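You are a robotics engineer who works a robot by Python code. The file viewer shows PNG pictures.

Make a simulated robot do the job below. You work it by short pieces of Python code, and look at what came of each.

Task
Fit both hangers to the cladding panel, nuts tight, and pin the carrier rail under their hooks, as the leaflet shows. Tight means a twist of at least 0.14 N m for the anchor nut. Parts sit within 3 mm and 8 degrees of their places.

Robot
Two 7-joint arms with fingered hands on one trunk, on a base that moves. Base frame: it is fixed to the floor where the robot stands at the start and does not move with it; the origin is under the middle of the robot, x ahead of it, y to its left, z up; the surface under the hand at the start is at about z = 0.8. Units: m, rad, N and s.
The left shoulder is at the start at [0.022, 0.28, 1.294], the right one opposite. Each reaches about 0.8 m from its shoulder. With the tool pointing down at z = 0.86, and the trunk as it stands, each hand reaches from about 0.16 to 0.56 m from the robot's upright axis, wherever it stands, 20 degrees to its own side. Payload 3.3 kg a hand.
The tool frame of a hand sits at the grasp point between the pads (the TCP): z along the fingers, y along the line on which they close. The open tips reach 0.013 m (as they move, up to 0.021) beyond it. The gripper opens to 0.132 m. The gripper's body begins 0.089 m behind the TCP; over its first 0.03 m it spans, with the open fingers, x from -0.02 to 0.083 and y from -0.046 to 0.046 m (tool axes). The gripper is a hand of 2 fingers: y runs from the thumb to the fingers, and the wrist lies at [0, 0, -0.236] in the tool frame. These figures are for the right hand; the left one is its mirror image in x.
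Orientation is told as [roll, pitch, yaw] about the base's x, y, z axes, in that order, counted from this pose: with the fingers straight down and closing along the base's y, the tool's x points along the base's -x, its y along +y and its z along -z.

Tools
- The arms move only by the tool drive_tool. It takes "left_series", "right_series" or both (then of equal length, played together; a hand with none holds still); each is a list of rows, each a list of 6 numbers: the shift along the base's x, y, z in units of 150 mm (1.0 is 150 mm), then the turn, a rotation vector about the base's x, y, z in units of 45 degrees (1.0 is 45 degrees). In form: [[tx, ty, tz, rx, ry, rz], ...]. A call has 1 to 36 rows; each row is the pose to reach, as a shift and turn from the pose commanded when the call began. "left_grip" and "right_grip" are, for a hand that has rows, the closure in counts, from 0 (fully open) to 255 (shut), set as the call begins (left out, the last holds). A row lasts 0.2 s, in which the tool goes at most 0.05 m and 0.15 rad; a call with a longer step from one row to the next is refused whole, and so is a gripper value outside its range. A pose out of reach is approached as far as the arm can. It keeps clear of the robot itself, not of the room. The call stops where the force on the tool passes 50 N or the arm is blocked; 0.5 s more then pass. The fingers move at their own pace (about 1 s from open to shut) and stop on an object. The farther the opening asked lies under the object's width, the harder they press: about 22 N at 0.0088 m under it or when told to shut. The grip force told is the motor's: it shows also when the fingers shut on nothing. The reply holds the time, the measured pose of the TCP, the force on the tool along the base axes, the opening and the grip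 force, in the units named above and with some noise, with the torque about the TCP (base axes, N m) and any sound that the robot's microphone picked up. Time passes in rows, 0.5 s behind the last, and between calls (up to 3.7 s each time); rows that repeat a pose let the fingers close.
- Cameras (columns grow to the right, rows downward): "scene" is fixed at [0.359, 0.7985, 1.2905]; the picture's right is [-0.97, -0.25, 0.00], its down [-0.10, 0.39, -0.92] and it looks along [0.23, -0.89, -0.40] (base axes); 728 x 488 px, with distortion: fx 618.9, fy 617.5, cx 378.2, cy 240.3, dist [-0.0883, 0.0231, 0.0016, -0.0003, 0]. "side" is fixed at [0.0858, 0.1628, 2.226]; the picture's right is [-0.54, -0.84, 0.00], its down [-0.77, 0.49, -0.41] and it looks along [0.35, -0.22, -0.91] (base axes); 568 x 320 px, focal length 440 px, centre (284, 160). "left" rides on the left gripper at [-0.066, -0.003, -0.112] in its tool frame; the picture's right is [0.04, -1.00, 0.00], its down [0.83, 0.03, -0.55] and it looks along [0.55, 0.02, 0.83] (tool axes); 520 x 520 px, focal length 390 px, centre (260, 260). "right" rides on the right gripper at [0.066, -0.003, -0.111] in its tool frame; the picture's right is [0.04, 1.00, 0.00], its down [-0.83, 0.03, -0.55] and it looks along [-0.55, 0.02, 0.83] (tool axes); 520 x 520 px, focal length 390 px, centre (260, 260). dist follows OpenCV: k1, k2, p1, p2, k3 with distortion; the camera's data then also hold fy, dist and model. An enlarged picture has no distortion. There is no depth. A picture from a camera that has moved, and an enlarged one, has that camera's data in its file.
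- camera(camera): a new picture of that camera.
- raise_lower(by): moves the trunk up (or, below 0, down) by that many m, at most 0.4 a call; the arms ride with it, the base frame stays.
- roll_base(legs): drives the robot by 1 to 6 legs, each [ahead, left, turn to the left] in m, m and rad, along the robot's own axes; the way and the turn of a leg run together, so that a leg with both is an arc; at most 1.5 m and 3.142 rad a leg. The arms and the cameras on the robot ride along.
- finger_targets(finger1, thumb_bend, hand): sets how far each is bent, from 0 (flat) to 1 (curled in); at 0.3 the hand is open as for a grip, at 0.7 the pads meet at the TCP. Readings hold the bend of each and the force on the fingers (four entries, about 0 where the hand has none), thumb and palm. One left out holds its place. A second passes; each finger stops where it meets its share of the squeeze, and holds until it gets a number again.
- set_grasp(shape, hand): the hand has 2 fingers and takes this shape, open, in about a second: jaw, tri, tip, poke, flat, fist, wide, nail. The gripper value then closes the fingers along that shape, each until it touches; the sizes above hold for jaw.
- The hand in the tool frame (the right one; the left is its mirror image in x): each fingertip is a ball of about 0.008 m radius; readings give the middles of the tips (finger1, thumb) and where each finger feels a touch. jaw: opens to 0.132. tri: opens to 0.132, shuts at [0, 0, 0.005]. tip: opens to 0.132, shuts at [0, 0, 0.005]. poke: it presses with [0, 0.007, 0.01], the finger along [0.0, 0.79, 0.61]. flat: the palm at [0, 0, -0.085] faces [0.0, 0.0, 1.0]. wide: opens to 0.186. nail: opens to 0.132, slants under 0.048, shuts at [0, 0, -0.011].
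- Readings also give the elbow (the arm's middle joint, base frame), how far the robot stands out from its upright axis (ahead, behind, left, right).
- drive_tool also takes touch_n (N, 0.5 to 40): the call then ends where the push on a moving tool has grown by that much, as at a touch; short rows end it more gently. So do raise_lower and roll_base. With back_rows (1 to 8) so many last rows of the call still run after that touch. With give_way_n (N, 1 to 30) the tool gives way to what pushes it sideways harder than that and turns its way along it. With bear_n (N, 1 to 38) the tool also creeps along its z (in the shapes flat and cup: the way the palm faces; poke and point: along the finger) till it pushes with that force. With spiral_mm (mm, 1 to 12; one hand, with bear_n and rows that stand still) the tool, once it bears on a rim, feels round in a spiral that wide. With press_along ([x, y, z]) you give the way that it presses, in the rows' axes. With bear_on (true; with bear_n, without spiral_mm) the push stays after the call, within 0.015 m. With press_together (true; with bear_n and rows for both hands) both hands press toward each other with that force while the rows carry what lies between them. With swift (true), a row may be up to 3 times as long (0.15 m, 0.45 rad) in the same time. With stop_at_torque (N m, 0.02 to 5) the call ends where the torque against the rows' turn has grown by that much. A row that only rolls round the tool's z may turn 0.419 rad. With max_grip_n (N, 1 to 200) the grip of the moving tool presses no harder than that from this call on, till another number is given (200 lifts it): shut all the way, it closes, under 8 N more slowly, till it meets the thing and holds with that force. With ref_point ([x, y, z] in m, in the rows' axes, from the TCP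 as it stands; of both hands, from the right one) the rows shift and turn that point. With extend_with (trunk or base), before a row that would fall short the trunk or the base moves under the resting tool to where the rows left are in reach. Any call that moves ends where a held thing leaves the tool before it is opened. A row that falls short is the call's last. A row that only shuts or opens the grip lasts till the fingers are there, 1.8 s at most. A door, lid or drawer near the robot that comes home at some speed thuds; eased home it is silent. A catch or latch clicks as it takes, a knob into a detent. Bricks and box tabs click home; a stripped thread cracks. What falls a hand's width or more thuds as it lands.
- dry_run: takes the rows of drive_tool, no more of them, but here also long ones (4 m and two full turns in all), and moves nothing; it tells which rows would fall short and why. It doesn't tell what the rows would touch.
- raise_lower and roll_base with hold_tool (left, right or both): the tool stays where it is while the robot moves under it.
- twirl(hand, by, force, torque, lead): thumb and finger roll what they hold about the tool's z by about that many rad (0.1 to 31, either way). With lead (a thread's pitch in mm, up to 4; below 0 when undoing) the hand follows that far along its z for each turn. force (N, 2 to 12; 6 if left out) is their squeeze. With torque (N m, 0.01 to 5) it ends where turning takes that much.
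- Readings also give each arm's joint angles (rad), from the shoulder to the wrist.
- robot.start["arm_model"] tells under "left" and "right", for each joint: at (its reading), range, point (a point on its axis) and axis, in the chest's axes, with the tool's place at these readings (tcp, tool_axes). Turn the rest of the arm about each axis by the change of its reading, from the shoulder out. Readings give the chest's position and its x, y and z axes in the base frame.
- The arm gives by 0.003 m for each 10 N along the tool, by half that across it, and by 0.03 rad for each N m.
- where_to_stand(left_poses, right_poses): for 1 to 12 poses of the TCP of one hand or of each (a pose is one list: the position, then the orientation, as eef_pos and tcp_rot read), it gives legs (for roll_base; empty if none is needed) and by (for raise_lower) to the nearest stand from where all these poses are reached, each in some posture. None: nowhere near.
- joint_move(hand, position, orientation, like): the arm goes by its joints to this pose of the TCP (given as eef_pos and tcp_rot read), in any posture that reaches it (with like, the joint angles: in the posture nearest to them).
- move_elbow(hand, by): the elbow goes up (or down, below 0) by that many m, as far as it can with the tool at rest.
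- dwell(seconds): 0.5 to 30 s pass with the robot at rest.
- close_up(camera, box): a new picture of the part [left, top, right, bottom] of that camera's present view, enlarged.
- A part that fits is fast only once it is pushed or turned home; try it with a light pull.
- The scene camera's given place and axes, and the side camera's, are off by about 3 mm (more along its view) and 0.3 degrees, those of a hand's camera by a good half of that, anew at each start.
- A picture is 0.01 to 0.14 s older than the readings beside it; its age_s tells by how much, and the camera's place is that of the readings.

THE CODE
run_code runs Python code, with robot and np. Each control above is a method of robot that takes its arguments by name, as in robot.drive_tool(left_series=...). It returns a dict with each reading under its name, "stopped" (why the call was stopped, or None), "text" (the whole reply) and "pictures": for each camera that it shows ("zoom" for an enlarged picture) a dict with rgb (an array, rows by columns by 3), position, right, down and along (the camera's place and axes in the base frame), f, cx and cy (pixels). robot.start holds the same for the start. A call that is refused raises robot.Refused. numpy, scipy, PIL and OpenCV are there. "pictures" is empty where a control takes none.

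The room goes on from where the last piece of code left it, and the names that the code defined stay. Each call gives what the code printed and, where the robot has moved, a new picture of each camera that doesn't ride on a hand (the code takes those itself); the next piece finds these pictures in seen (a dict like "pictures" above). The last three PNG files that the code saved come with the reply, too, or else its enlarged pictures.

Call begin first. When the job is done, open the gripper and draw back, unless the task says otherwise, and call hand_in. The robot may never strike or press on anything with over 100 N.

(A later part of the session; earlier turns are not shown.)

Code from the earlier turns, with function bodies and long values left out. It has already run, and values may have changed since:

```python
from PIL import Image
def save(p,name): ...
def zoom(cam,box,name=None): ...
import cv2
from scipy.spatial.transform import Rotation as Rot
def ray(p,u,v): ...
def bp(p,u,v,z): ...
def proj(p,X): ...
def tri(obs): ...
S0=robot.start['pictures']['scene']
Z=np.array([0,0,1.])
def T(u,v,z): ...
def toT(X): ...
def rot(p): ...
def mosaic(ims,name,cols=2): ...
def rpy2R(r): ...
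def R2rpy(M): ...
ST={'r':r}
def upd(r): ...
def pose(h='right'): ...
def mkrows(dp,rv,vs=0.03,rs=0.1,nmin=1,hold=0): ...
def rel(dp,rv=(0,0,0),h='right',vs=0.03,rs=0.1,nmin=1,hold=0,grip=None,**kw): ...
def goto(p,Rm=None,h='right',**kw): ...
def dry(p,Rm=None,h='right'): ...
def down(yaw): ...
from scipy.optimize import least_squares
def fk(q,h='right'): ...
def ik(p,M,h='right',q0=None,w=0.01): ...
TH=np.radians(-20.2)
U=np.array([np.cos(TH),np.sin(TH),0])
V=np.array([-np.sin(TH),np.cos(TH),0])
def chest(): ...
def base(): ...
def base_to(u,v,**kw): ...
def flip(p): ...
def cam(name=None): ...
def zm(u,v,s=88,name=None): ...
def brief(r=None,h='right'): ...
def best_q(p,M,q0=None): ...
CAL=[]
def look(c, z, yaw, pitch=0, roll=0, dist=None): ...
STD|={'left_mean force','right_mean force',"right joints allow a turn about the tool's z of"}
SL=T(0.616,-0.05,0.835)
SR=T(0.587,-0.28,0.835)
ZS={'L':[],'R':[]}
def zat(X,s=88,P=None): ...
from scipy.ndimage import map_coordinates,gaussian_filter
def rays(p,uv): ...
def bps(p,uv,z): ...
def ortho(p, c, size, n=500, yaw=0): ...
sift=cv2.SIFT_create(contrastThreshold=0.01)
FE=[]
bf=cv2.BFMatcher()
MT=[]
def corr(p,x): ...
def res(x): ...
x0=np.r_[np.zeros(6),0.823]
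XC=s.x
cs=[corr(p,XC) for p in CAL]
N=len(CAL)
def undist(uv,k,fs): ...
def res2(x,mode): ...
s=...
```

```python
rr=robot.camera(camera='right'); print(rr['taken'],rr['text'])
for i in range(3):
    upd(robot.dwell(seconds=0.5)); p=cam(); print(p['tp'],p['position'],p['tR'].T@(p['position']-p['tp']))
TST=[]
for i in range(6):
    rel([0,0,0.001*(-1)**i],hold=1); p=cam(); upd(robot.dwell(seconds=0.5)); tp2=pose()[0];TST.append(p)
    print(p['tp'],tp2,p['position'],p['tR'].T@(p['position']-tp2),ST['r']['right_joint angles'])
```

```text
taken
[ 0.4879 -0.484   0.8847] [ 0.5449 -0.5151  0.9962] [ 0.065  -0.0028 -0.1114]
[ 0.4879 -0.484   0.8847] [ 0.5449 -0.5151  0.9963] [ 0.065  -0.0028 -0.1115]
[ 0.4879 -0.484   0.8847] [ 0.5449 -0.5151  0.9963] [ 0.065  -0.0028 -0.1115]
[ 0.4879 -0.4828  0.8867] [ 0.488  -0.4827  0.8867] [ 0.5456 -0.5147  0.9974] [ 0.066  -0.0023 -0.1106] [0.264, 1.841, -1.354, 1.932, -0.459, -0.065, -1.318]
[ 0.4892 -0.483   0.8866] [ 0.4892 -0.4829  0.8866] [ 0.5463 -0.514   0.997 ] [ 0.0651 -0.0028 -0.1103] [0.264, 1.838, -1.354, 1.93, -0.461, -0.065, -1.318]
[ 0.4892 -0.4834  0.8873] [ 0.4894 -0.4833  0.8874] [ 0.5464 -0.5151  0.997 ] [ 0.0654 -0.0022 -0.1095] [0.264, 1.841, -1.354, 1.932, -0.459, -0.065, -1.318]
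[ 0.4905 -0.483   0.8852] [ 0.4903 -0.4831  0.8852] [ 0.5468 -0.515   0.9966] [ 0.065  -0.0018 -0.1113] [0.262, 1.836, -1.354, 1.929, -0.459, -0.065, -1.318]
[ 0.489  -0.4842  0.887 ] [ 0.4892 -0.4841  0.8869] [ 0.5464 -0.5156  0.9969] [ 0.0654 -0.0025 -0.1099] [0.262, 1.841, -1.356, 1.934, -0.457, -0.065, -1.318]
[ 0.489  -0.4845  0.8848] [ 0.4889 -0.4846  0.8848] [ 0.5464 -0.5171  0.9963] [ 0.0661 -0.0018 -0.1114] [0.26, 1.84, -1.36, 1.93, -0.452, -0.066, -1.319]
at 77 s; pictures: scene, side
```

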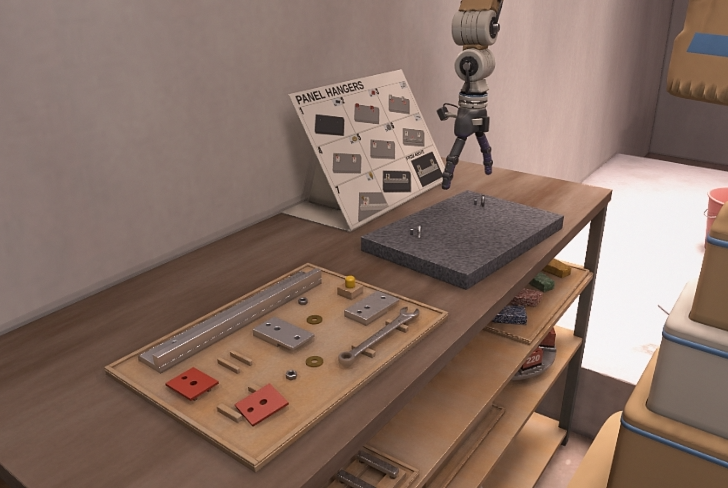

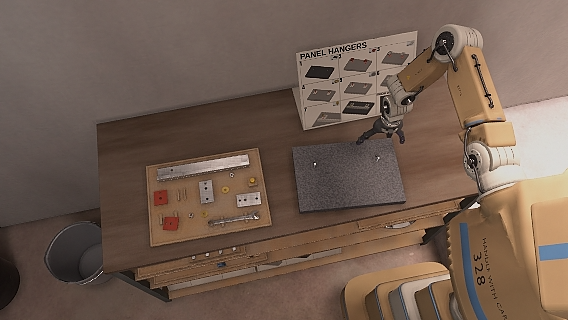

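```python
CAMT=np.array([0.0657,-0.0026,-0.1106])
for p in CAL+TST+ZS['L']+ZS['R']:
    p['pos0']=np.array(p['position'])
def pre(p):
    q=dict(p); q['position']=(np.array(p['position'])+p['tp']+p['tR']@CAMT)/2; return q
CALp=[pre(p) for p in CAL]
def app(p,x,e):
    q=corr(p,x); Rr=Rot.from_rotvec(e[3:]).as_matrix()
    q['position']=q['position']+e[:3]
    for a in ('right','down','along'): q[a]=Rr@q[a]
    return q
def res3(x):
    cs=[app(p,x,x[7+6*k:13+6*k]) for k,p in enumerate(CALp)]
    r=np.concatenate([(bps(cs[i],a[:50],x[6])-bps(cs[j],b[:50],x[6]))[:,:2].ravel() for i,j,a,b in MT])*1000
    e=x[7:].reshape(-1,6)
    r=r/0.12; r=np.sign(r)*np.sqrt(2*(np.sqrt(1+r*r)-1))
    return np.r_[r*0.5,(e[:,:3]/0.0004).ravel(),(e[:,3:]/0.0008).ravel(),x[:3]/0.0015,x[3:6]/0.003]
s=least_squares(res3,np.r_[XC,np.zeros(6*N)],x_scale=0.001,max_nfev=25)
XC=s.x[:7]; print(XC*1000); E=s.x[7:].reshape(-1,6); print(E.std(0)*1000)
cov=np.linalg.inv(s.jac.T@s.jac); print('sd',np.sqrt(np.diag(cov))[:7]*1000)
ZP=XC[6]
CALc=[app(p,XC,E[k]) for k,p in enumerate(CALp)]
# mosaic
MC=T(0.565,-0.16,ZP); MS=0.42; MN=1400
def hp(im,s1=0.8,s2=10):
    g=cv2.cvtColor(im,cv2.COLOR_RGB2GRAY).astype(np.float32)+5; g=np.log(g); return gaussian_filter(g,s1)-gaussian_filter(g,s2)
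def handmask(uv): return (uv[...,0]>6)&(uv[...,0]<514)&(uv[...,1]>6)&(uv[...,1]<514)&((uv[...,1]>335)|((uv[...,0]>115)&(uv[...,0]<405)))
acc=[];wt=[]
for p in CALc:
    im,X=ortho(p,MC,MS,MN); m=handmask(proj(p,X)).astype(np.uint8); m=cv2.erode(m,np.ones((25,25)))
    d=np.linalg.norm(X-p['position'],axis=-1)
    h=hp(im); acc.append(np.where(m>0,h,np.nan))
import warnings; warnings.simplefilter('ignore')
MAP=np.nan_to_num(np.nanmedian(np.array(acc),0)).astype(np.float32); MX=X
Image.fromarray(np.clip(128+MAP*500,0,255).astype(np.uint8)).resize((900,900)).save('a.png')
```

```text
[ -0.8619  -1.2995   0.0006  -3.6643   2.5434  -0.5512 830.2731]
[0.4857 0.3907 0.457  0.613  0.6144 0.6653]
sd [0.1796 0.631  1.0008 0.2404 0.6729 1.0217 1.167 ]
at 77 s; pictures: a.png
```

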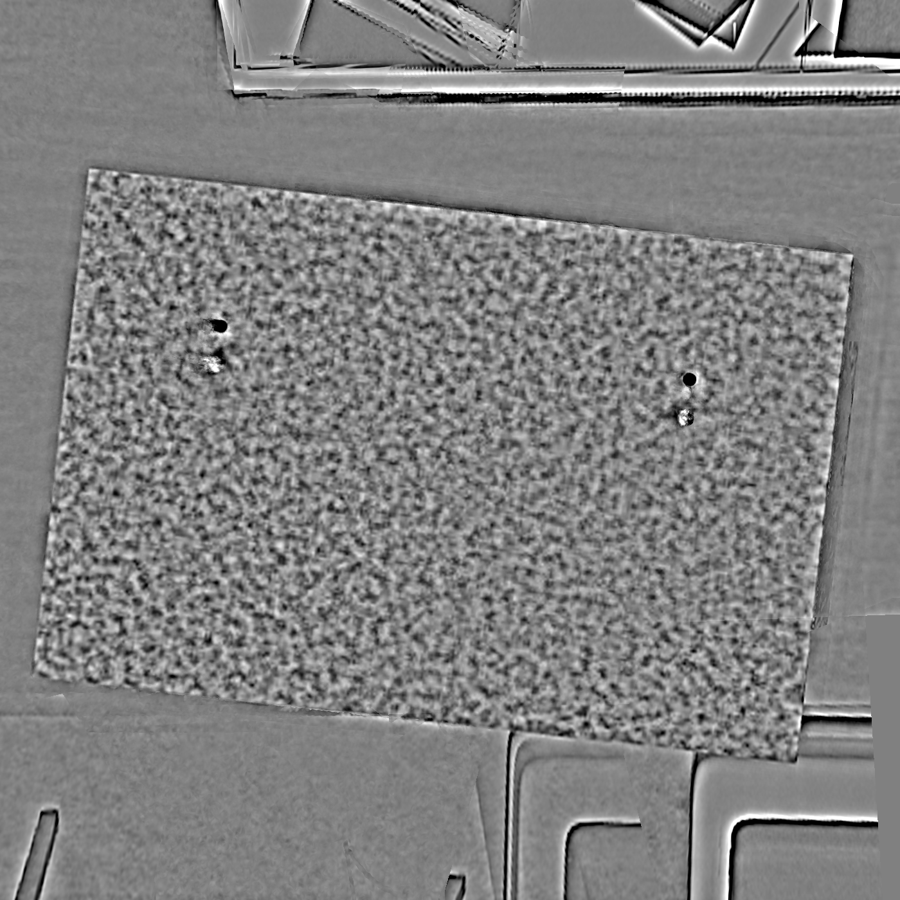

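```python
px=MS/MN
pc=[MX[int(y*MN/900),int(x*MN/900)] for x,y in [(88,168),(853,255),(797,762),(34,675)]]
print([toT(p) for p in pc],np.linalg.norm(pc[1]-pc[0]),np.linalg.norm(pc[3]-pc[0]))
PM=np.zeros((MN,MN),np.uint8); cv2.fillPoly(PM,[np.int32(np.array([(88,168),(853,255),(797,762),(34,675)])*MN/900)],1); PM=cv2.erode(PM,np.ones((55,55)))
def loc(p,verbose=False,search=14):
    q=corr(pre(p),XC)
    for it in range(2):
        im,X=ortho(q,MC,MS,MN); h=hp(im).astype(np.float32); uv=proj(q,X)
        ins=(uv[...,0]>4)&(uv[...,0]<516)&(uv[...,1]>4)&(uv[...,1]<516)&(((X-q['position'])@q['along'])>0)
        m=cv2.erode(ins.astype(np.uint8),np.ones((45,45)))*PM
        A=[];B=[];w=20;sr=search if it==0 else 4
        for y in range(60,MN-60,28):
            for x in range(60,MN-60,28):
                if not m[y,x]: continue
                c=cv2.matchTemplate(MAP[y-w-sr:y+w+sr+1,x-w-sr:x+w+sr+1],h[y-w:y+w+1,x-w:x+w+1],cv2.TM_CCOEFF_NORMED)
                _,mx,_,(a,b)=cv2.minMaxLoc(c)
                if mx<0.75 or a in(0,2*sr) or b in (0,2*sr): continue
                da=0.5*(c[b,a-1]-c[b,a+1])/(c[b,a-1]-2*c[b,a]+c[b,a+1]); db=0.5*(c[b-1,a]-c[b+1,a])/(c[b-1,a]-2*c[b,a]+c[b+1,a])
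                A.append(uv[y,x]); B.append(MX[y,x]-V*(a+da-sr)*px-U*(b+db-sr)*px)
        if len(A)<8: print('loc failed',len(A)); q['ok']=False; return q
        A=np.array(A);B=np.array(B); q0=corr(pre(p),XC)
        def f(e):
            r=(proj(app(q0,np.zeros(6),e),B)-A).ravel()/0.15; r=np.sign(r)*np.sqrt(2*(np.sqrt(1+r*r)-1))
            return np.r_[r,e[:3]/0.001,e[3:]/0.001]
        s=least_squares(f,np.zeros(6),x_scale=0.001); q=app(q0,np.zeros(6),s.x)
    q['ok']=True
    if verbose: print('loc n',len(A),'e',(s.x*1000).round(2),'rms px',np.median(abs(proj(q,B)-A)).round(3))
    return q
def same(z,q):
    z=dict(z)
    for a in ('position','right','down','along'): z[a]=q[a]
    return z
for p in TST: print(toT(loc(p,True)['position']))
ZL=[same(z,CALc[8+i]) for i,z in enumerate(ZS['L'])]; ZR=[same(z,CALc[11+i]) for i,z in enumerate(ZS['R'])]
print('stud L top',[ (toT(a),b) for a,b in [tri([(ZL[1],80,143),(ZL[2],265,304),(ZL[0],222,2)])]])
print('dowel L top',[ (toT(a),b) for a,b in [tri([(ZL[0],227,230),(ZL[1],261,241),(ZL[2],289,231)])]])
print('stud R top',[ (toT(a),b) for a,b in [tri([(ZR[0],146,268),(ZR[1],131,62),(ZR[2],347,5)])]])
print('dowel R top',[ (toT(a),b) for a,b in [tri([(ZR[0],183,202),(ZR[1],306,165),(ZR[2],352,234)])]])
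```

```text
[array([0.6965, 0.009 , 0.8303]), array([ 0.656 , -0.348 ,  0.8303]), array([ 0.4193, -0.3219,  0.8303]), array([0.4598, 0.0343, 0.8303])] 0.35928992471261983 0.23803766508685129
loc n 489 e [ 0.45 -0.63 -0.01 -0.29 -0.61  0.33] rms px 0.019
[ 0.6891 -0.2957  0.9981]
loc n 489 e [-0.23 -0.48 -0.46  0.13  0.38 -0.12] rms px 0.019
[ 0.6892 -0.2952  0.9974]
loc n 488 e [-0.63 -0.28 -0.03  1.27  0.82  0.57] rms px 0.019
[ 0.6891 -0.2958  0.9982]
loc n 489 e [-0.84  0.09 -0.27  0.59  0.36  0.92] rms px 0.02
[ 0.6895 -0.295   0.9967]
loc n 488 e [-0.63  0.    0.27 -0.39  1.04 -0.57] rms px 0.019
[ 0.6891 -0.2962  0.9983]
loc n 484 e [-0.64  0.5   0.31 -0.4   0.88  1.46] rms px 0.017
[ 0.6893 -0.2966  0.9969]
stud L top [(array([ 0.6047, -0.051 ,  0.8556]), [0.0, 0.0, 0.0])]
dowel L top [(array([ 0.6227, -0.0529,  0.8423]), [0.0001, 0.0001, 0.0001])]
stud R top [(array([ 0.58  , -0.2698,  0.8556]), [0.0001, 0.0, 0.0])]
dowel R top [(array([ 0.5979, -0.2718,  0.8424]), [0.0001, 0.0001, 0.0001])]
at 77 s; pictures: none, as the robot has not moved
```

```python
SL=T(0.6047,-0.0510,0.8556);SR=T(0.5800,-0.2698,0.8556);DL=T(0.6227,-0.0529,0.8423);DR=T(0.5979,-0.2718,0.8424)
PV=(SL-SR)/np.linalg.norm(SL-SR); PU=np.cross(PV,Z); PYAW=np.arctan2(PU[1],PU[0]); print(np.degrees(PYAW-TH))
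r=goto(T(0.55,-0.1,0.95),down(TH+np.radians(80))); brief(r)
base_to(0.05,0.12); brief()
def grip(c,h='right',n=1,**kw):
    return upd(robot.drive_tool(**{h+'_series':[[0]*6]*n,h+'_grip':int(c)},**kw))
ims=[];ims2=[]
for sh in ['jaw','tip','nail']:
    r=upd(robot.set_grasp(shape=sh,hand='right'))
    for c in [165,225]:
        r=grip(c); print(sh,c,r['right_width'],r['right_fingertips'],r['right_bend'])
        uv=proj(S0,pose()[0]+Z*0.015); ims.append(zoom('scene',[uv[0]-60,uv[1]-41,uv[0]+60,uv[1]+41])['rgb'][:,120:-120])
        ims2.append(cam()['rgb'])
mosaic(ims[0::2]+ims[1::2],'a.png',3);mosaic(ims2[0::2]+ims2[1::2],'b.png',3)
```

```text
-6.440766008575384
t 81.1 T [ 0.5504 -0.1006  0.9503] rot [ 0.   -0.17 80.07] F [ 0.3  0.2 -0.1] Tq [-0.02, -0.03, -0.02] w 0.1319 gf 0.2 stop None
base [ 0.0462  0.1104 89.0695] None
t 85.0 T [0.5472 0.3916 0.9519] rot [-0.06 -0.17 80.48] F [-0.1  0.8 -0.3] Tq [-0.01, 0.0, -0.03] w 0.1319 gf 0.0 stop None
jaw 165 0.0458 [[-0.0002, 0.031, 0.0055], [-0.0005, -0.0324, 0.0053]] [0.56, 0.56]
jaw 225 0.0159 [[0.0, 0.0153, 0.0041], [-0.0007, -0.0167, 0.0048]] [0.66, 0.65]
tip 165 0.0463 [[0.0009, 0.0315, 0.0051], [0.0, -0.0313, 0.0051]] [0.56, 0.56]
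tip 225 0.0155 [[0.0, 0.0155, 0.005], [-0.0003, -0.0164, 0.0051]] [0.66, 0.65]
nail 165 0.0471 [[0.0004, 0.0313, -0.0114], [-0.0001, -0.0324, -0.0109]] [0.6, 0.4]
nail 225 0.0146 [[0.0004, 0.0156, -0.0118], [0.0004, -0.0155, -0.0113]] [0.71, 0.55]
at 100 s; pictures: scene, side, a.png, b.png
```

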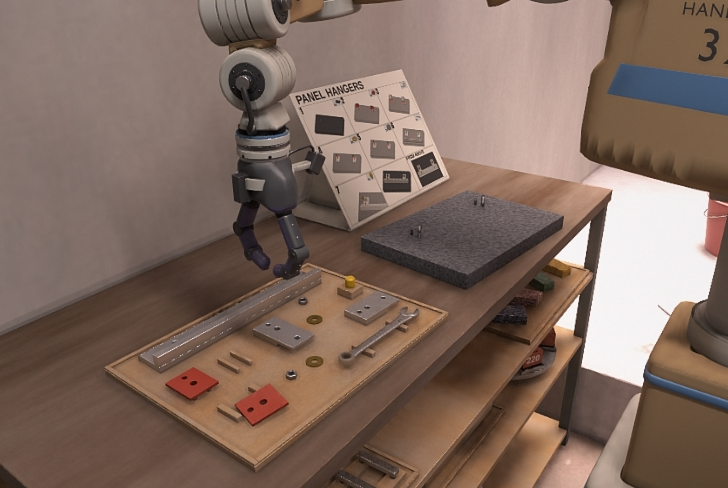

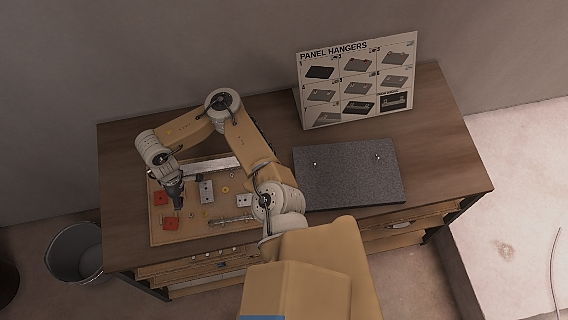

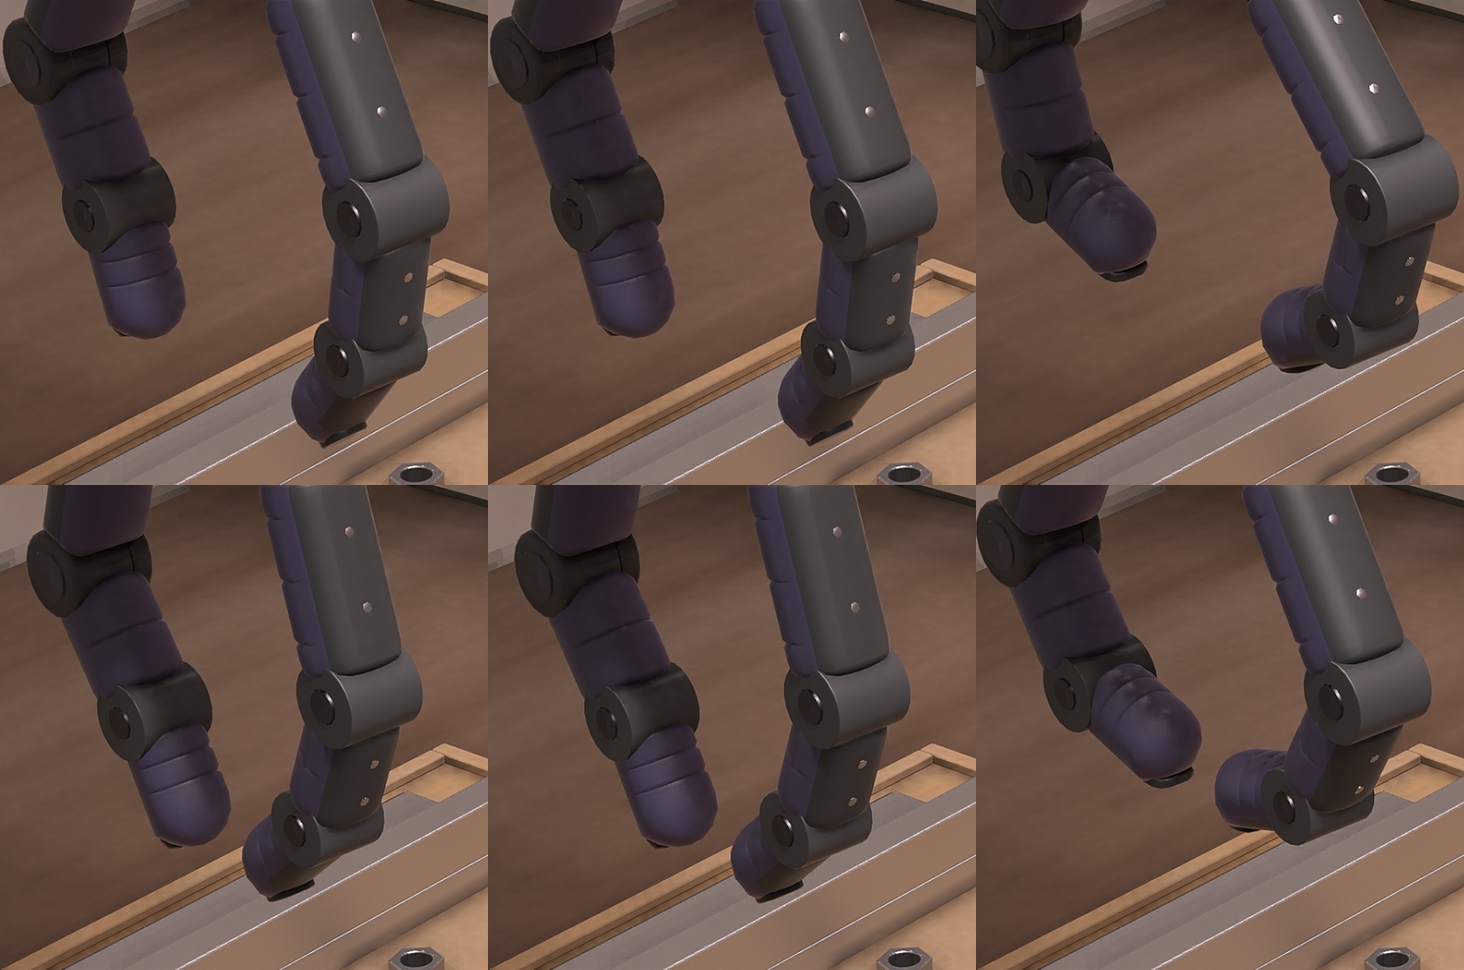

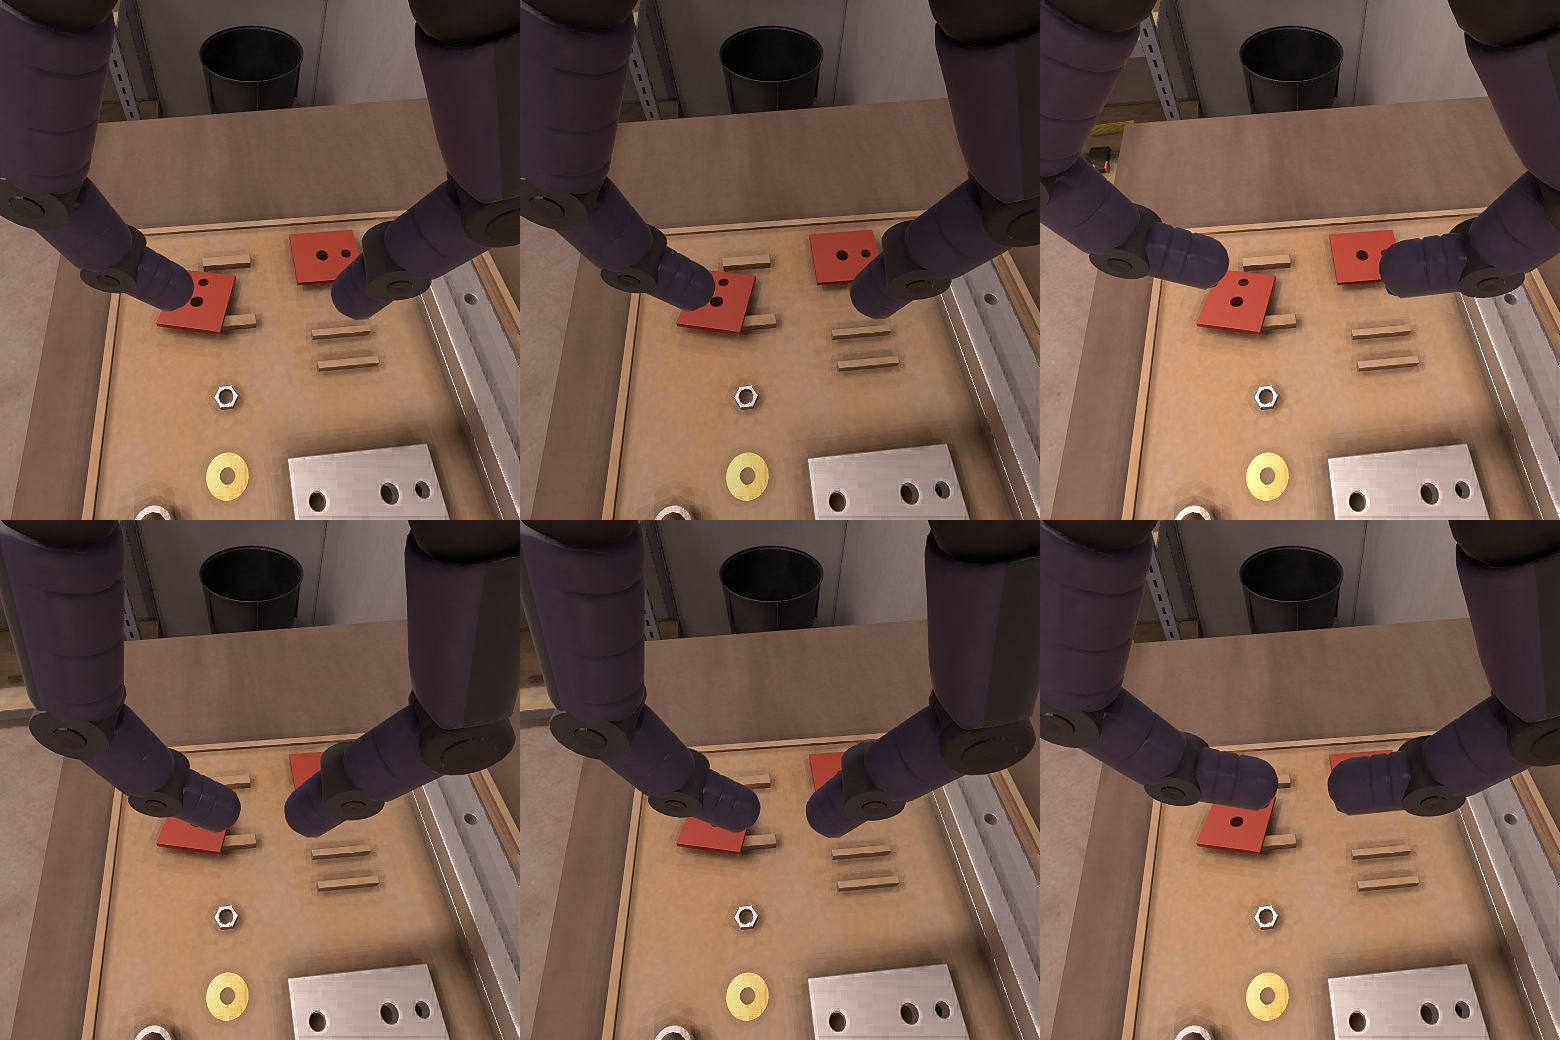

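```python
r=upd(robot.set_grasp(shape='jaw',hand='right'))
def cc(p): return corr(pre(p),XC)
def view(c,z,yaw,targets,s=150):
    p,M=look(c,z,yaw); d=dry(p,M)
    if not d.startswith('every'): print('skip',d[:200]); return None
    goto(p,M,hold=1); P=cam(); Pc=cc(P); out=[]
    for t in targets:
        uv=proj(Pc,t); out.append(same(zm(uv[0],uv[1],s),Pc))
    return Pc,out
s1=T(0.622,0.487,0.812);s2=T(0.52,0.462,0.812)
VW=[]
for yaw in [150,75,0]:
    VW.append([view(s,0.87,yaw,[s],200) for s in (s1,s2)])
mosaic([v[0][1][0]['rgb'] for v in VW]+[v[1][1][0]['rgb'] for v in VW],'a.png',3)
```

```text
at 116 s; pictures: scene, side, a.png
```

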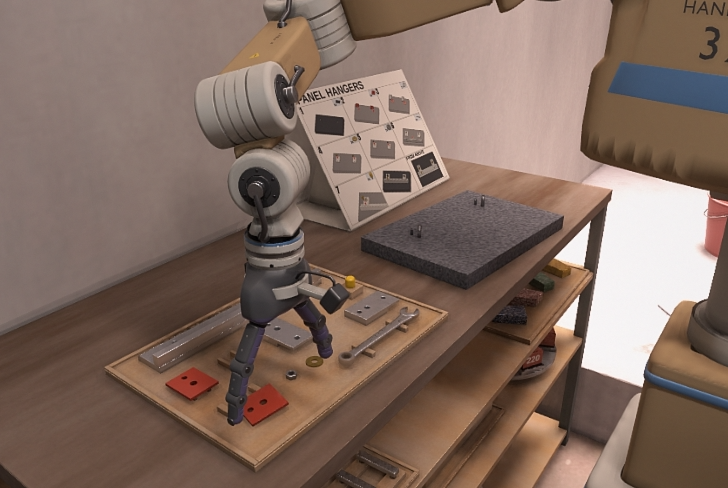

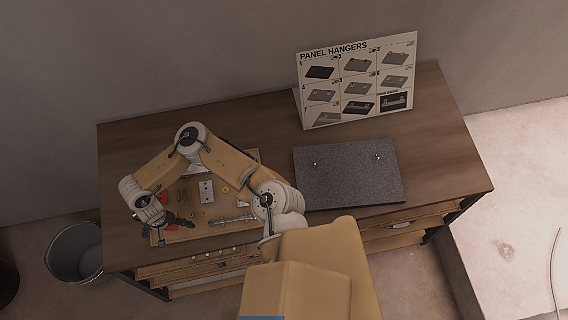

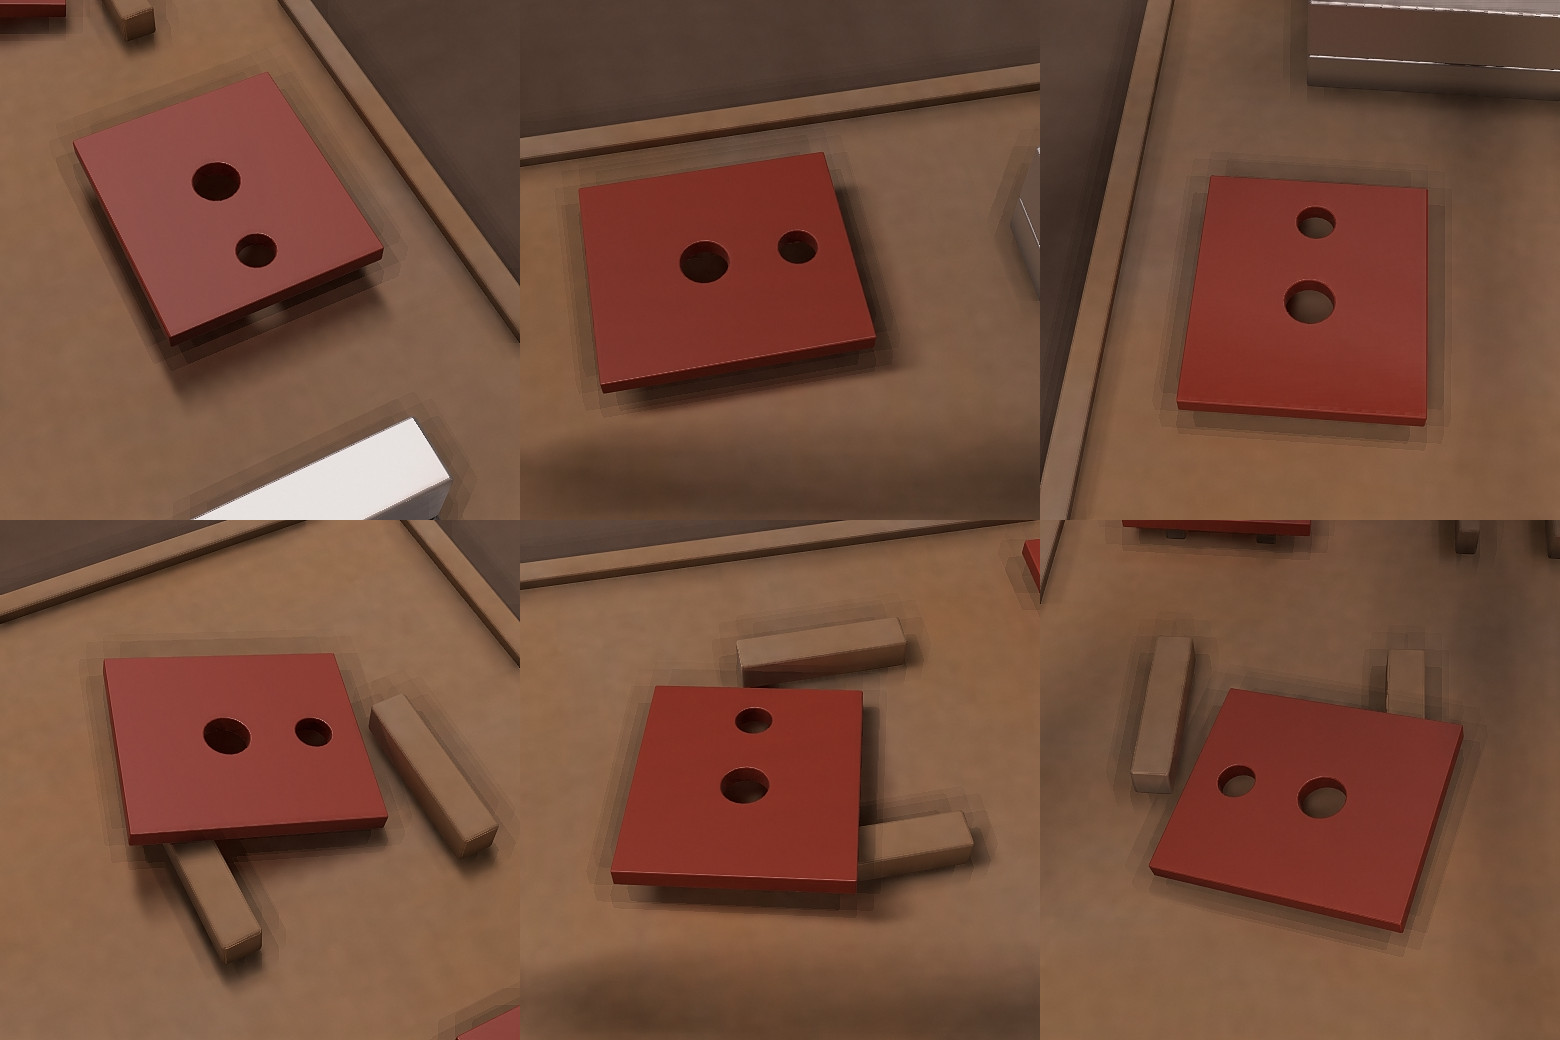

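```python
def tm(ps,uvs,nm=''):
    X,e=tri([(p,u%520,v%520) for p,(u,v) in zip(ps,uvs) if u is not None]); print(nm,toT(X),e); return X
A=[v[0][1][0] for v in VW];B=[v[1][1][0] for v in VW]
a1=tm(A,[(383,249),(824,152),(1211,176)],'BL');a2=tm(A,[(170,336),(875,337),(1427,188)],'BR');a3=tm(A,[(73,143),(601,384),(1426,417)],'FR');a4=tm(A,[(268,72),(579,189),(1177,401)],'FL')
ah=tm(A,[(216,181),(704,261),(1309,301)],'big');ad=tm(A,[(256,250),(797,246),(1316,222)],'small')
print([np.linalg.norm(x) for x in(a1-a2,a2-a3,a3-a4,a4-a1,ah-ad,ah-(a1+a2)/2,ah-(a3+a4)/2)])
print('bottom edge',tri([(A[0],170,336),(A[1],355,337)])[0][2],tri([(A[0],171,346),(A[1],354,347)])[0][2])
b1=tm(B,[(334,653),(655,686),(1149,866)],'BL');b2=tm(B,[(388,816),(863,691),(1231,688)],'BR');b3=tm(B,[(129,834),(857,881),(1463,726)],'FR');b4=tm(B,[(103,659),(611,871),(1404,927)],'FL')
bh=tm(B,[(226,735),(744,785),(1322,797)],'big');bd=tm(B,[(313,731),(753,720),(1236,781)],'small')
print([np.linalg.norm(x) for x in(b1-b2,b2-b3,b3-b4,b4-b1,bh-bd)])
for nm,uv in dict(bat1a=[(370,712),(741,670),(1131,772)],bat1b=[(403,693),(737,641),(1168,774)],bat1c=[(462,842),(905,643),(1157,636)],bat2a=[(227,948),(973,845),(1424,649)],bat2b=[(262,931),(962,811),(1388,649)]).items(): tm(B,uv,nm)
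print('floor',tri([(B[0],228,964-520),(B[1],969-520,863-520)])[0][2])
```

```text
BL [0.6355 0.5057 0.8205] [0.0001, 0.0004, 0.0003]
BR [0.6338 0.4622 0.8209] [0.0003, 0.0006, 0.0005]
FR [0.5844 0.4637 0.8206] [0.0002, 0.0005, 0.0003]
FL [0.5857 0.5075 0.8205] [0.0004, 0.0005, 0.0003]
big [0.6068 0.4849 0.8209] [0.0002, 0.0004, 0.0003]
small [0.6247 0.4842 0.8209] [0.0002, 0.0004, 0.0003]
[np.float64(0.04360544498611274), np.float64(0.04946390256089682), np.float64(0.043771919281142525), np.float64(0.04979199028626346), np.float64(0.01798064338699393), np.float64(0.02792870256605042), np.float64(0.02170188382852634)]
bottom edge 0.8200651770067864 0.8164738447790316
BL [0.4989 0.4906 0.8126] [0.0007, 0.0003, 0.0006]
BR [0.5408 0.4781 0.8149] [0.0007, 0.0003, 0.0005]
FR [0.5264 0.4312 0.8238] [0.0005, 0.0004, 0.0006]
FL [0.4845 0.4435 0.8215] [0.0007, 0.0007, 0.0011]
big [0.5118 0.458  0.819 ] [0.0005, 0.0002, 0.0005]
small [0.5169 0.4751 0.8156] [0.0006, 0.0003, 0.0005]
[np.float64(0.04378001543535088), np.float64(0.049841084989596954), np.float64(0.043708247338397364), np.float64(0.05008367929684524), np.float64(0.01812555413365827)]
bat1a [0.5175 0.4922 0.8133] [0.0027, 0.0017, 0.0041]
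bat1b [0.5178 0.492  0.8187] [0.0035, 0.0012, 0.0045]
bat1c [0.553  0.4911 0.8141] [0.0028, 0.0018, 0.004]
bat2a [0.5513 0.4376 0.8166] [0.001, 0.0004, 0.0006]
bat2b [0.5514 0.445  0.8164] [0.0006, 0.0003, 0.0004]
floor 0.8089672747732983
at 116 s; pictures: none, as the robot has not moved
```

```python
from PIL import ImageDraw
def seg(a,b,n=24,m=0.06):
    a=np.array(a,float);b=np.array(b,float);t=np.linspace(m,1-m,n)[:,None]
    return a+(b-a)*t,np.tile((b-a)/np.linalg.norm(b-a),(n,1))
def circ(c,r,n=36):
    a=np.linspace(0,2*np.pi,n,endpoint=False)
    return np.array(c)+r*np.c_[np.cos(a),np.sin(a),0*a],np.c_[-np.sin(a),np.cos(a),0*a]
def cat(es): return np.concatenate([e[0] for e in es]),np.concatenate([e[1] for e in es])
def plate(x0,x1,w,holes,th=None,camp=None):
    cs=[(x0,-w/2),(x1,-w/2),(x1,w/2),(x0,w/2)]; es=[]
    for i in range(4):
        a,b=cs[i],cs[(i+1)%4]; z=0
        if th and camp is not None:
            n=np.array([b[1]-a[1],a[0]-b[0]])
            if n@(camp[:2]-np.array(a))>0: z=-th
        es.append(seg((*a,z),(*b,z)))
    es+=[circ((x,0,0),r) for x,r in holes]
    return cat(es)
def m_shim(camp=None,rb=0.00475,rs=0.0037): return plate(-0.022,0.028,0.044,[(0,rb),(0.018,rs)],0.004,camp)
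def edges(p,X,Tn,rng,thr=3):
    im=p.get('_s')
    if im is None: im=p['_s']=gaussian_filter(p['rgb'].astype(np.float32),(0.8,0.8,0))
    uv=proj(p,X); t=proj(p,X+Tn*1e-4)-uv; t/=np.linalg.norm(t,axis=1,keepdims=True); n=np.c_[-t[:,1],t[:,0]]
    s=np.arange(-rng-1,rng+1.01,0.5); prof=0
    for o in (-1.5,0,1.5):
        Q=uv[:,None]+s[None,:,None]*n[:,None]+o*t[:,None]-0.5
        prof=prof+np.stack([map_coordinates(im[...,c],[Q[...,1],Q[...,0]],order=1,mode='nearest') for c in range(3)],-1)/3
    g=np.linalg.norm(prof[:,2:]-prof[:,:-2],axis=-1); s=s[1:-1]
    k=np.argmax((g*np.exp(-0.5*(s/rng)**2))[:,1:-1],1)+1; i=np.arange(len(k))
    a,b,c=g[i,k-1],g[i,k],g[i,k+1]; d=np.clip(0.5*(a-c)/np.minimum(a-2*b+c,-1e-6),-1,1)
    H,W=im.shape[:2]
    ok=(b>thr)&(uv[:,0]>3)&(uv[:,1]>3)&(uv[:,0]<W-3)&(uv[:,1]<H-3)
    return uv+n*(s[k]+0.5*d)[:,None],n,ok
def fit(ps,model,t,M,free=(1,1,1,1,1,1),rngs=(14,8,4,3),prior=(0.003,0.003,0.003,0.1,0.1,0.1),verbose=True):
    t0=np.array(t,float);M0=M.copy();x=np.zeros(6);fr=np.array(free,bool)
    def ps_(x): return t0+x[:3],Rot.from_rotvec(x[3:]).as_matrix()@M0
    for rng in rngs:
        t,M=ps_(x);obs=[]
        for p in ps:
            X,Tn=model(M.T@(p['position']-t)); e,n,ok=edges(p,X@M.T+t,Tn@M.T,rng); obs.append((p,X[ok],e[ok],n[ok]))
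        def f(y,raw=False):
            xx=x.copy();xx[fr]=y;t,M=ps_(xx)
            r=np.concatenate([((proj(p,X@M.T+t)-e)*n).sum(1) for p,X,e,n in obs])
            if raw: return r
            c=max(0.7,rng/5); r=np.sign(r)*np.sqrt(np.log1p((r/c)**2))
            return np.r_[r,xx/np.array(prior)]
        s=least_squares(f,x[fr],x_scale=np.array([1e-3]*3+[0.03]*3)[fr]); x[fr]=s.x
    r=f(s.x,True); t,M=ps_(x)
    if verbose: print('fit n',len(r),'med',np.median(abs(r)).round(2),'inl',(abs(r)<1).mean().round(2),'T',toT(t),'rpy',rpyT(M))
    return t,M
def rpyT(M):
    return Rot.from_matrix(Rot.from_euler('z',-TH).as_matrix()@M).as_euler('xyz',degrees=True).round(2)
def Rz(a): return Rot.from_euler('z',a).as_matrix()
def over(p,model=None,t=None,M=None,extra=()):
    im=Image.fromarray(p['rgb']); d=ImageDraw.Draw(im)
    if model:
        X,_=model(M.T@(p['position']-t))
        for u,v in proj(p,X@M.T+t)-0.5: d.point((round(u),round(v)),fill=(0,255,0)); d.point((round(u)+1,round(v)),fill=(0,255,0))
    for X in extra:
        for u,v in proj(p,np.atleast_2d(X))-0.5: d.ellipse((u-1,v-1,u+1,v+1),fill=(0,255,255))
    return np.array(im)
for p in A: t,M=fit([p],m_shim,ah,Rz(TH-np.radians(1.9)))
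for p in A[1:]:
    t,M=fit([p],m_shim,ah,Rz(TH-np.radians(1.9)),verbose=False)
    for c,r0 in [((0,0,0),0.00475),((0.018,0,0),0.0037)]:
        X,Tn=circ(c,r0); e,n,ok=edges(p,X@M.T+t,Tn@M.T,4); Y=(bps(p,e[ok],t[2])-t)@M-np.array(c); print(np.median(np.linalg.norm(Y[:,:2],axis=1)))
im1=over(p,m_shim,t,M)
def cnt(w): return int(round(255*(1-w/0.132)))
c1=(a1+a2+a3+a4)/4; y1=TH-np.radians(1.9)
grip(cnt(0.056),max_grip_n=10)
r=goto(np.r_[c1[:2],0.85],down(y1),hold=1); brief(r)
P=cc(cam()); zz=same(zm(260,290,260),P); t,M=fit([zz],m_shim,ah,Rz(y1))
mosaic([im1,over(zz,m_shim,t,M)],'a.png')
```

```text
fit n 166 med 0.39 inl 0.79 T [0.6045 0.4866 0.8171] rpy [-0.29  1.71 -1.56]
fit n 168 med 0.18 inl 0.98 T [0.6066 0.4849 0.82  ] rpy [-0.23  0.12 -1.88]
fit n 168 med 0.2 inl 0.92 T [0.6082 0.4849 0.8188] rpy [ 0.86 -0.67 -1.59]
0.004692261885923618
0.0037793781197023764
0.0047721580437515305
0.003920798569158692
t 120.0 T [0.6104 0.4873 0.8465] rot [ 0.29 -0.11 -1.69] F [ 0.6 -0.5 -0.1] Tq [0.01, 0.02, 0.0] w 0.0566 gf 0.1 stop None
fit n 168 med 0.28 inl 0.91 T [0.6068 0.4844 0.82  ] rpy [ 0.43  0.76 -1.79]
at 120 s; pictures: scene, side, a.png
```

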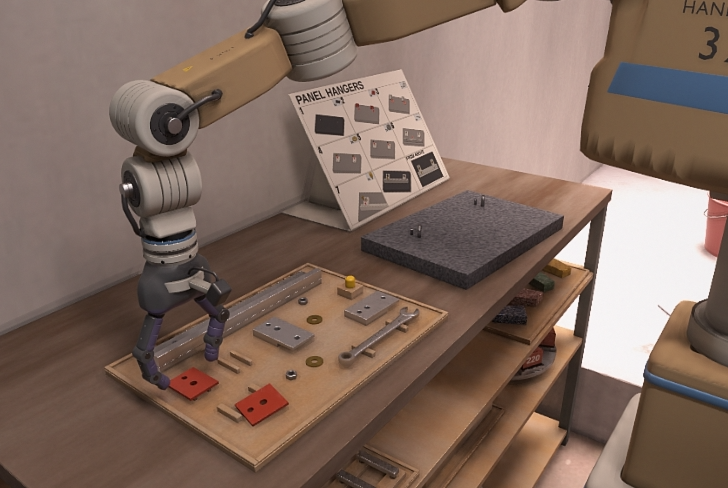

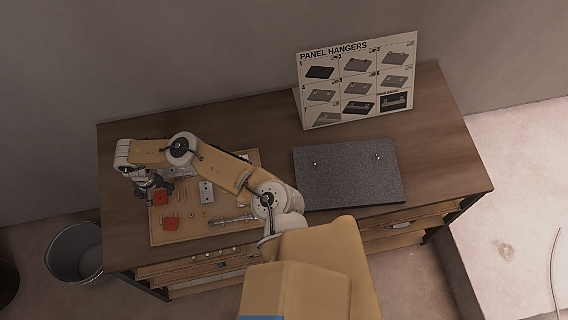

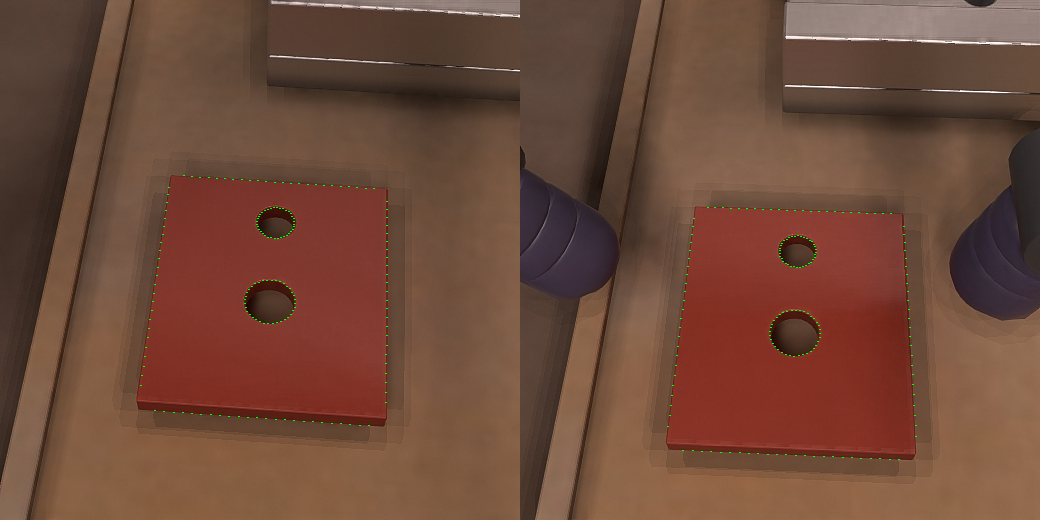

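```python
def est():
    p=cam(); return (p['tp']+p['position']-p['tR']@CAMT)/2,p['tR']
def go(p,M=None,tol=0.0007,it=3,verbose=False,**kw):
    p=np.array(p,float)
    for k in range(it):
        p0,M0=est(); d=p-p0; rv=np.zeros(3) if M is None else Rot.from_matrix(M@M0.T).as_rotvec()
        if verbose: print('  go err',toT(d)*1000,np.degrees(rv))
        if np.linalg.norm(d)<tol and np.linalg.norm(rv)<0.005: break
        r=rel(d,rv if np.linalg.norm(rv)>0.003 else np.zeros(3),hold=1,**kw)
        if r['stopped'] or 'out of reach' in r['text']: brief(r); break
    return ST['r']
upd(robot.dwell(seconds=1)); brief(); print(ST['r']['right_joint angles'],ST['r']['chest position'])
go(np.r_[c1[:2],0.832],down(y1),verbose=True); brief()
r=rel([0,0,-0.016],vs=0.002,touch_n=3); brief(r); print(toT(est()[0]),r['right_finger forces'],r['right_fingertips'])
uv=proj(S0,c1); save(zoom('scene',[uv[0]-60,uv[1]-50,uv[0]+60,uv[1]+30]),'a.png'); cam('b.png')
```

```text
t 121.0 T [0.6103 0.4874 0.8465] rot [ 0.29 -0.11 -1.69] F [ 0.4  0.6 -1.4] Tq [0.02, 0.01, -0.02] w 0.0566 gf 0.0 stop None
[1.122, 0.874, -1.489, 0.682, -1.169, 0.023, 1.384] [0.0868, 0.0901, 1.3215]
  go err [ -0.7173  -2.1806 -14.973 ] [-0.2227  0.2135 -0.2133]
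  go err [ 0.5809  0.6235 -2.2414] [ 0.4241 -0.1738  0.3599]
  go err [-0.5236  0.4316  1.0158] [-0.0317  0.0746 -0.213 ]
t 122.9 T [0.6109 0.4865 0.833 ] rot [ 0.06 -0.06 -1.8 ] F [ 0.1 -0.2  0. ] Tq [0.0, 0.0, -0.05] w 0.0566 gf 0.0 stop None
t 124.7 T [0.6124 0.4849 0.8243] rot [ 0.29 -0.06 -1.63] F [ 0.4 -0.7  3.1] Tq [0.12, -0.03, -0.03] w 0.0552 gf 0.1 stop stopped in row 6 (right hand): the force on the tool changed by as much as was asked; the commanded pose now lies on the row's line, as far along as the tool got
    > right_touch: [[0.0001, 0.0371, 0.0123], -] | stopped in row 6 (right hand): the force on the tool changed by as much as was asked; the commanded pose now lies on the row's line, as far along as the tool got
[0.6119 0.4853 0.8247] [3.2, 0.0, 0.1, 0.0, 0.1, 0.0] [[-0.0003, 0.0358, 0.0043], [0.0001, -0.0366, 0.0044]]
at 125 s; pictures: scene, side, a.png, b.png
```

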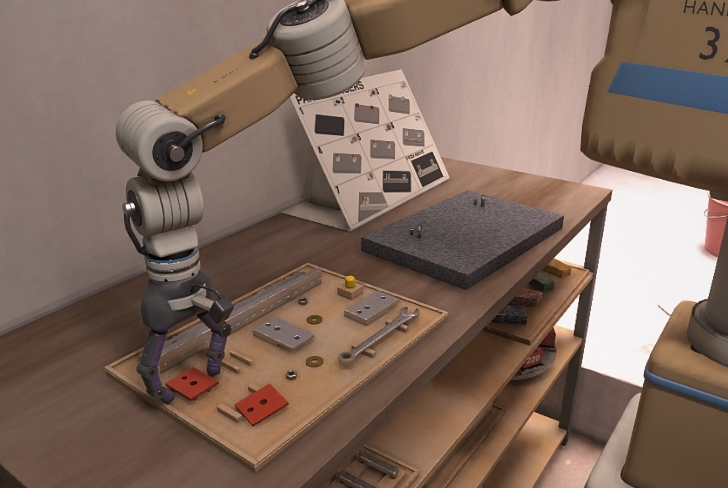

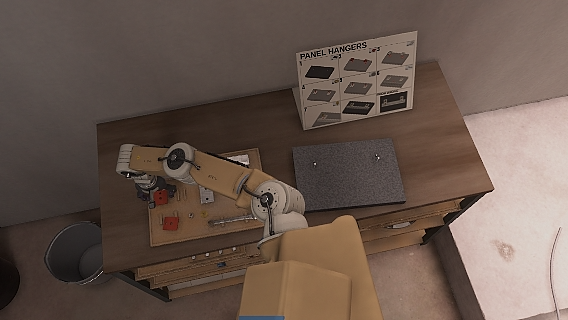

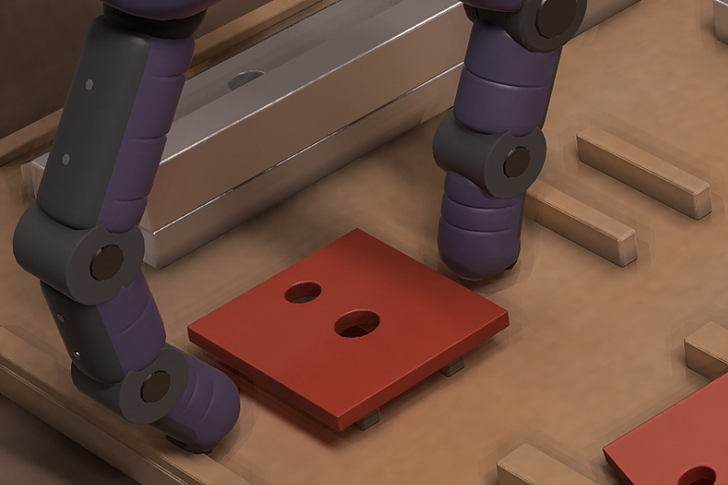

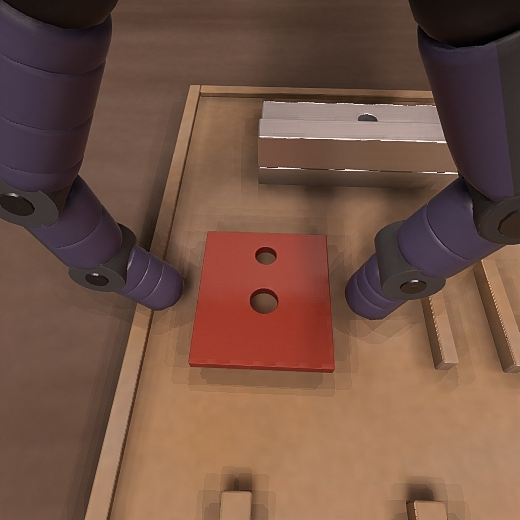

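```python
STD|={'right_touch'}
rel(T(-0.0015,0,0.002)); r=grip(cnt(0.049)); brief(r)
r=rel([0,0,-0.010],vs=0.001,touch_n=2.5); brief(r); print(toT(est()[0]),r['right_finger forces'],r['right_fingertips'],r.get('right_touch'))
uv=proj(S0,c1); save(zoom('scene',[uv[0]-60,uv[1]-50,uv[0]+60,uv[1]+30]),'a.png'); cam('b.png')
```

```text
t 126.9 T [0.61   0.4845 0.826 ] rot [ 0.11 -0.17 -1.74] F [ 0.4  0.4 -0.1] Tq [0.0, -0.04, -0.01] w 0.0503 gf 0.0 stop None
t 128.5 T [0.61   0.4844 0.8227] rot [ 0.23 -0.06 -1.74] F [ 0.7 -0.7  1.2] Tq [0.05, 0.0, 0.01] w 0.0503 gf 0.1 stop stopped in row 5 (right hand): the force on the tool changed by as much as was asked; the commanded pose now lies on the row's line, as far along as the tool got
    > stopped in row 5 (right hand): the force on the tool changed by as much as was asked; the commanded pose now lies on the row's line, as far along as the tool got
[0.6098 0.485  0.8228] [1.2, 0.0, 0.1, 0.0, 0.0, 0.0] [[-0.0004, 0.0316, 0.0052], [0.0003, -0.0334, 0.0051]] [[0.0002, 0.0327, 0.0137], None]
at 128 s; pictures: scene, side, a.png, b.png
```

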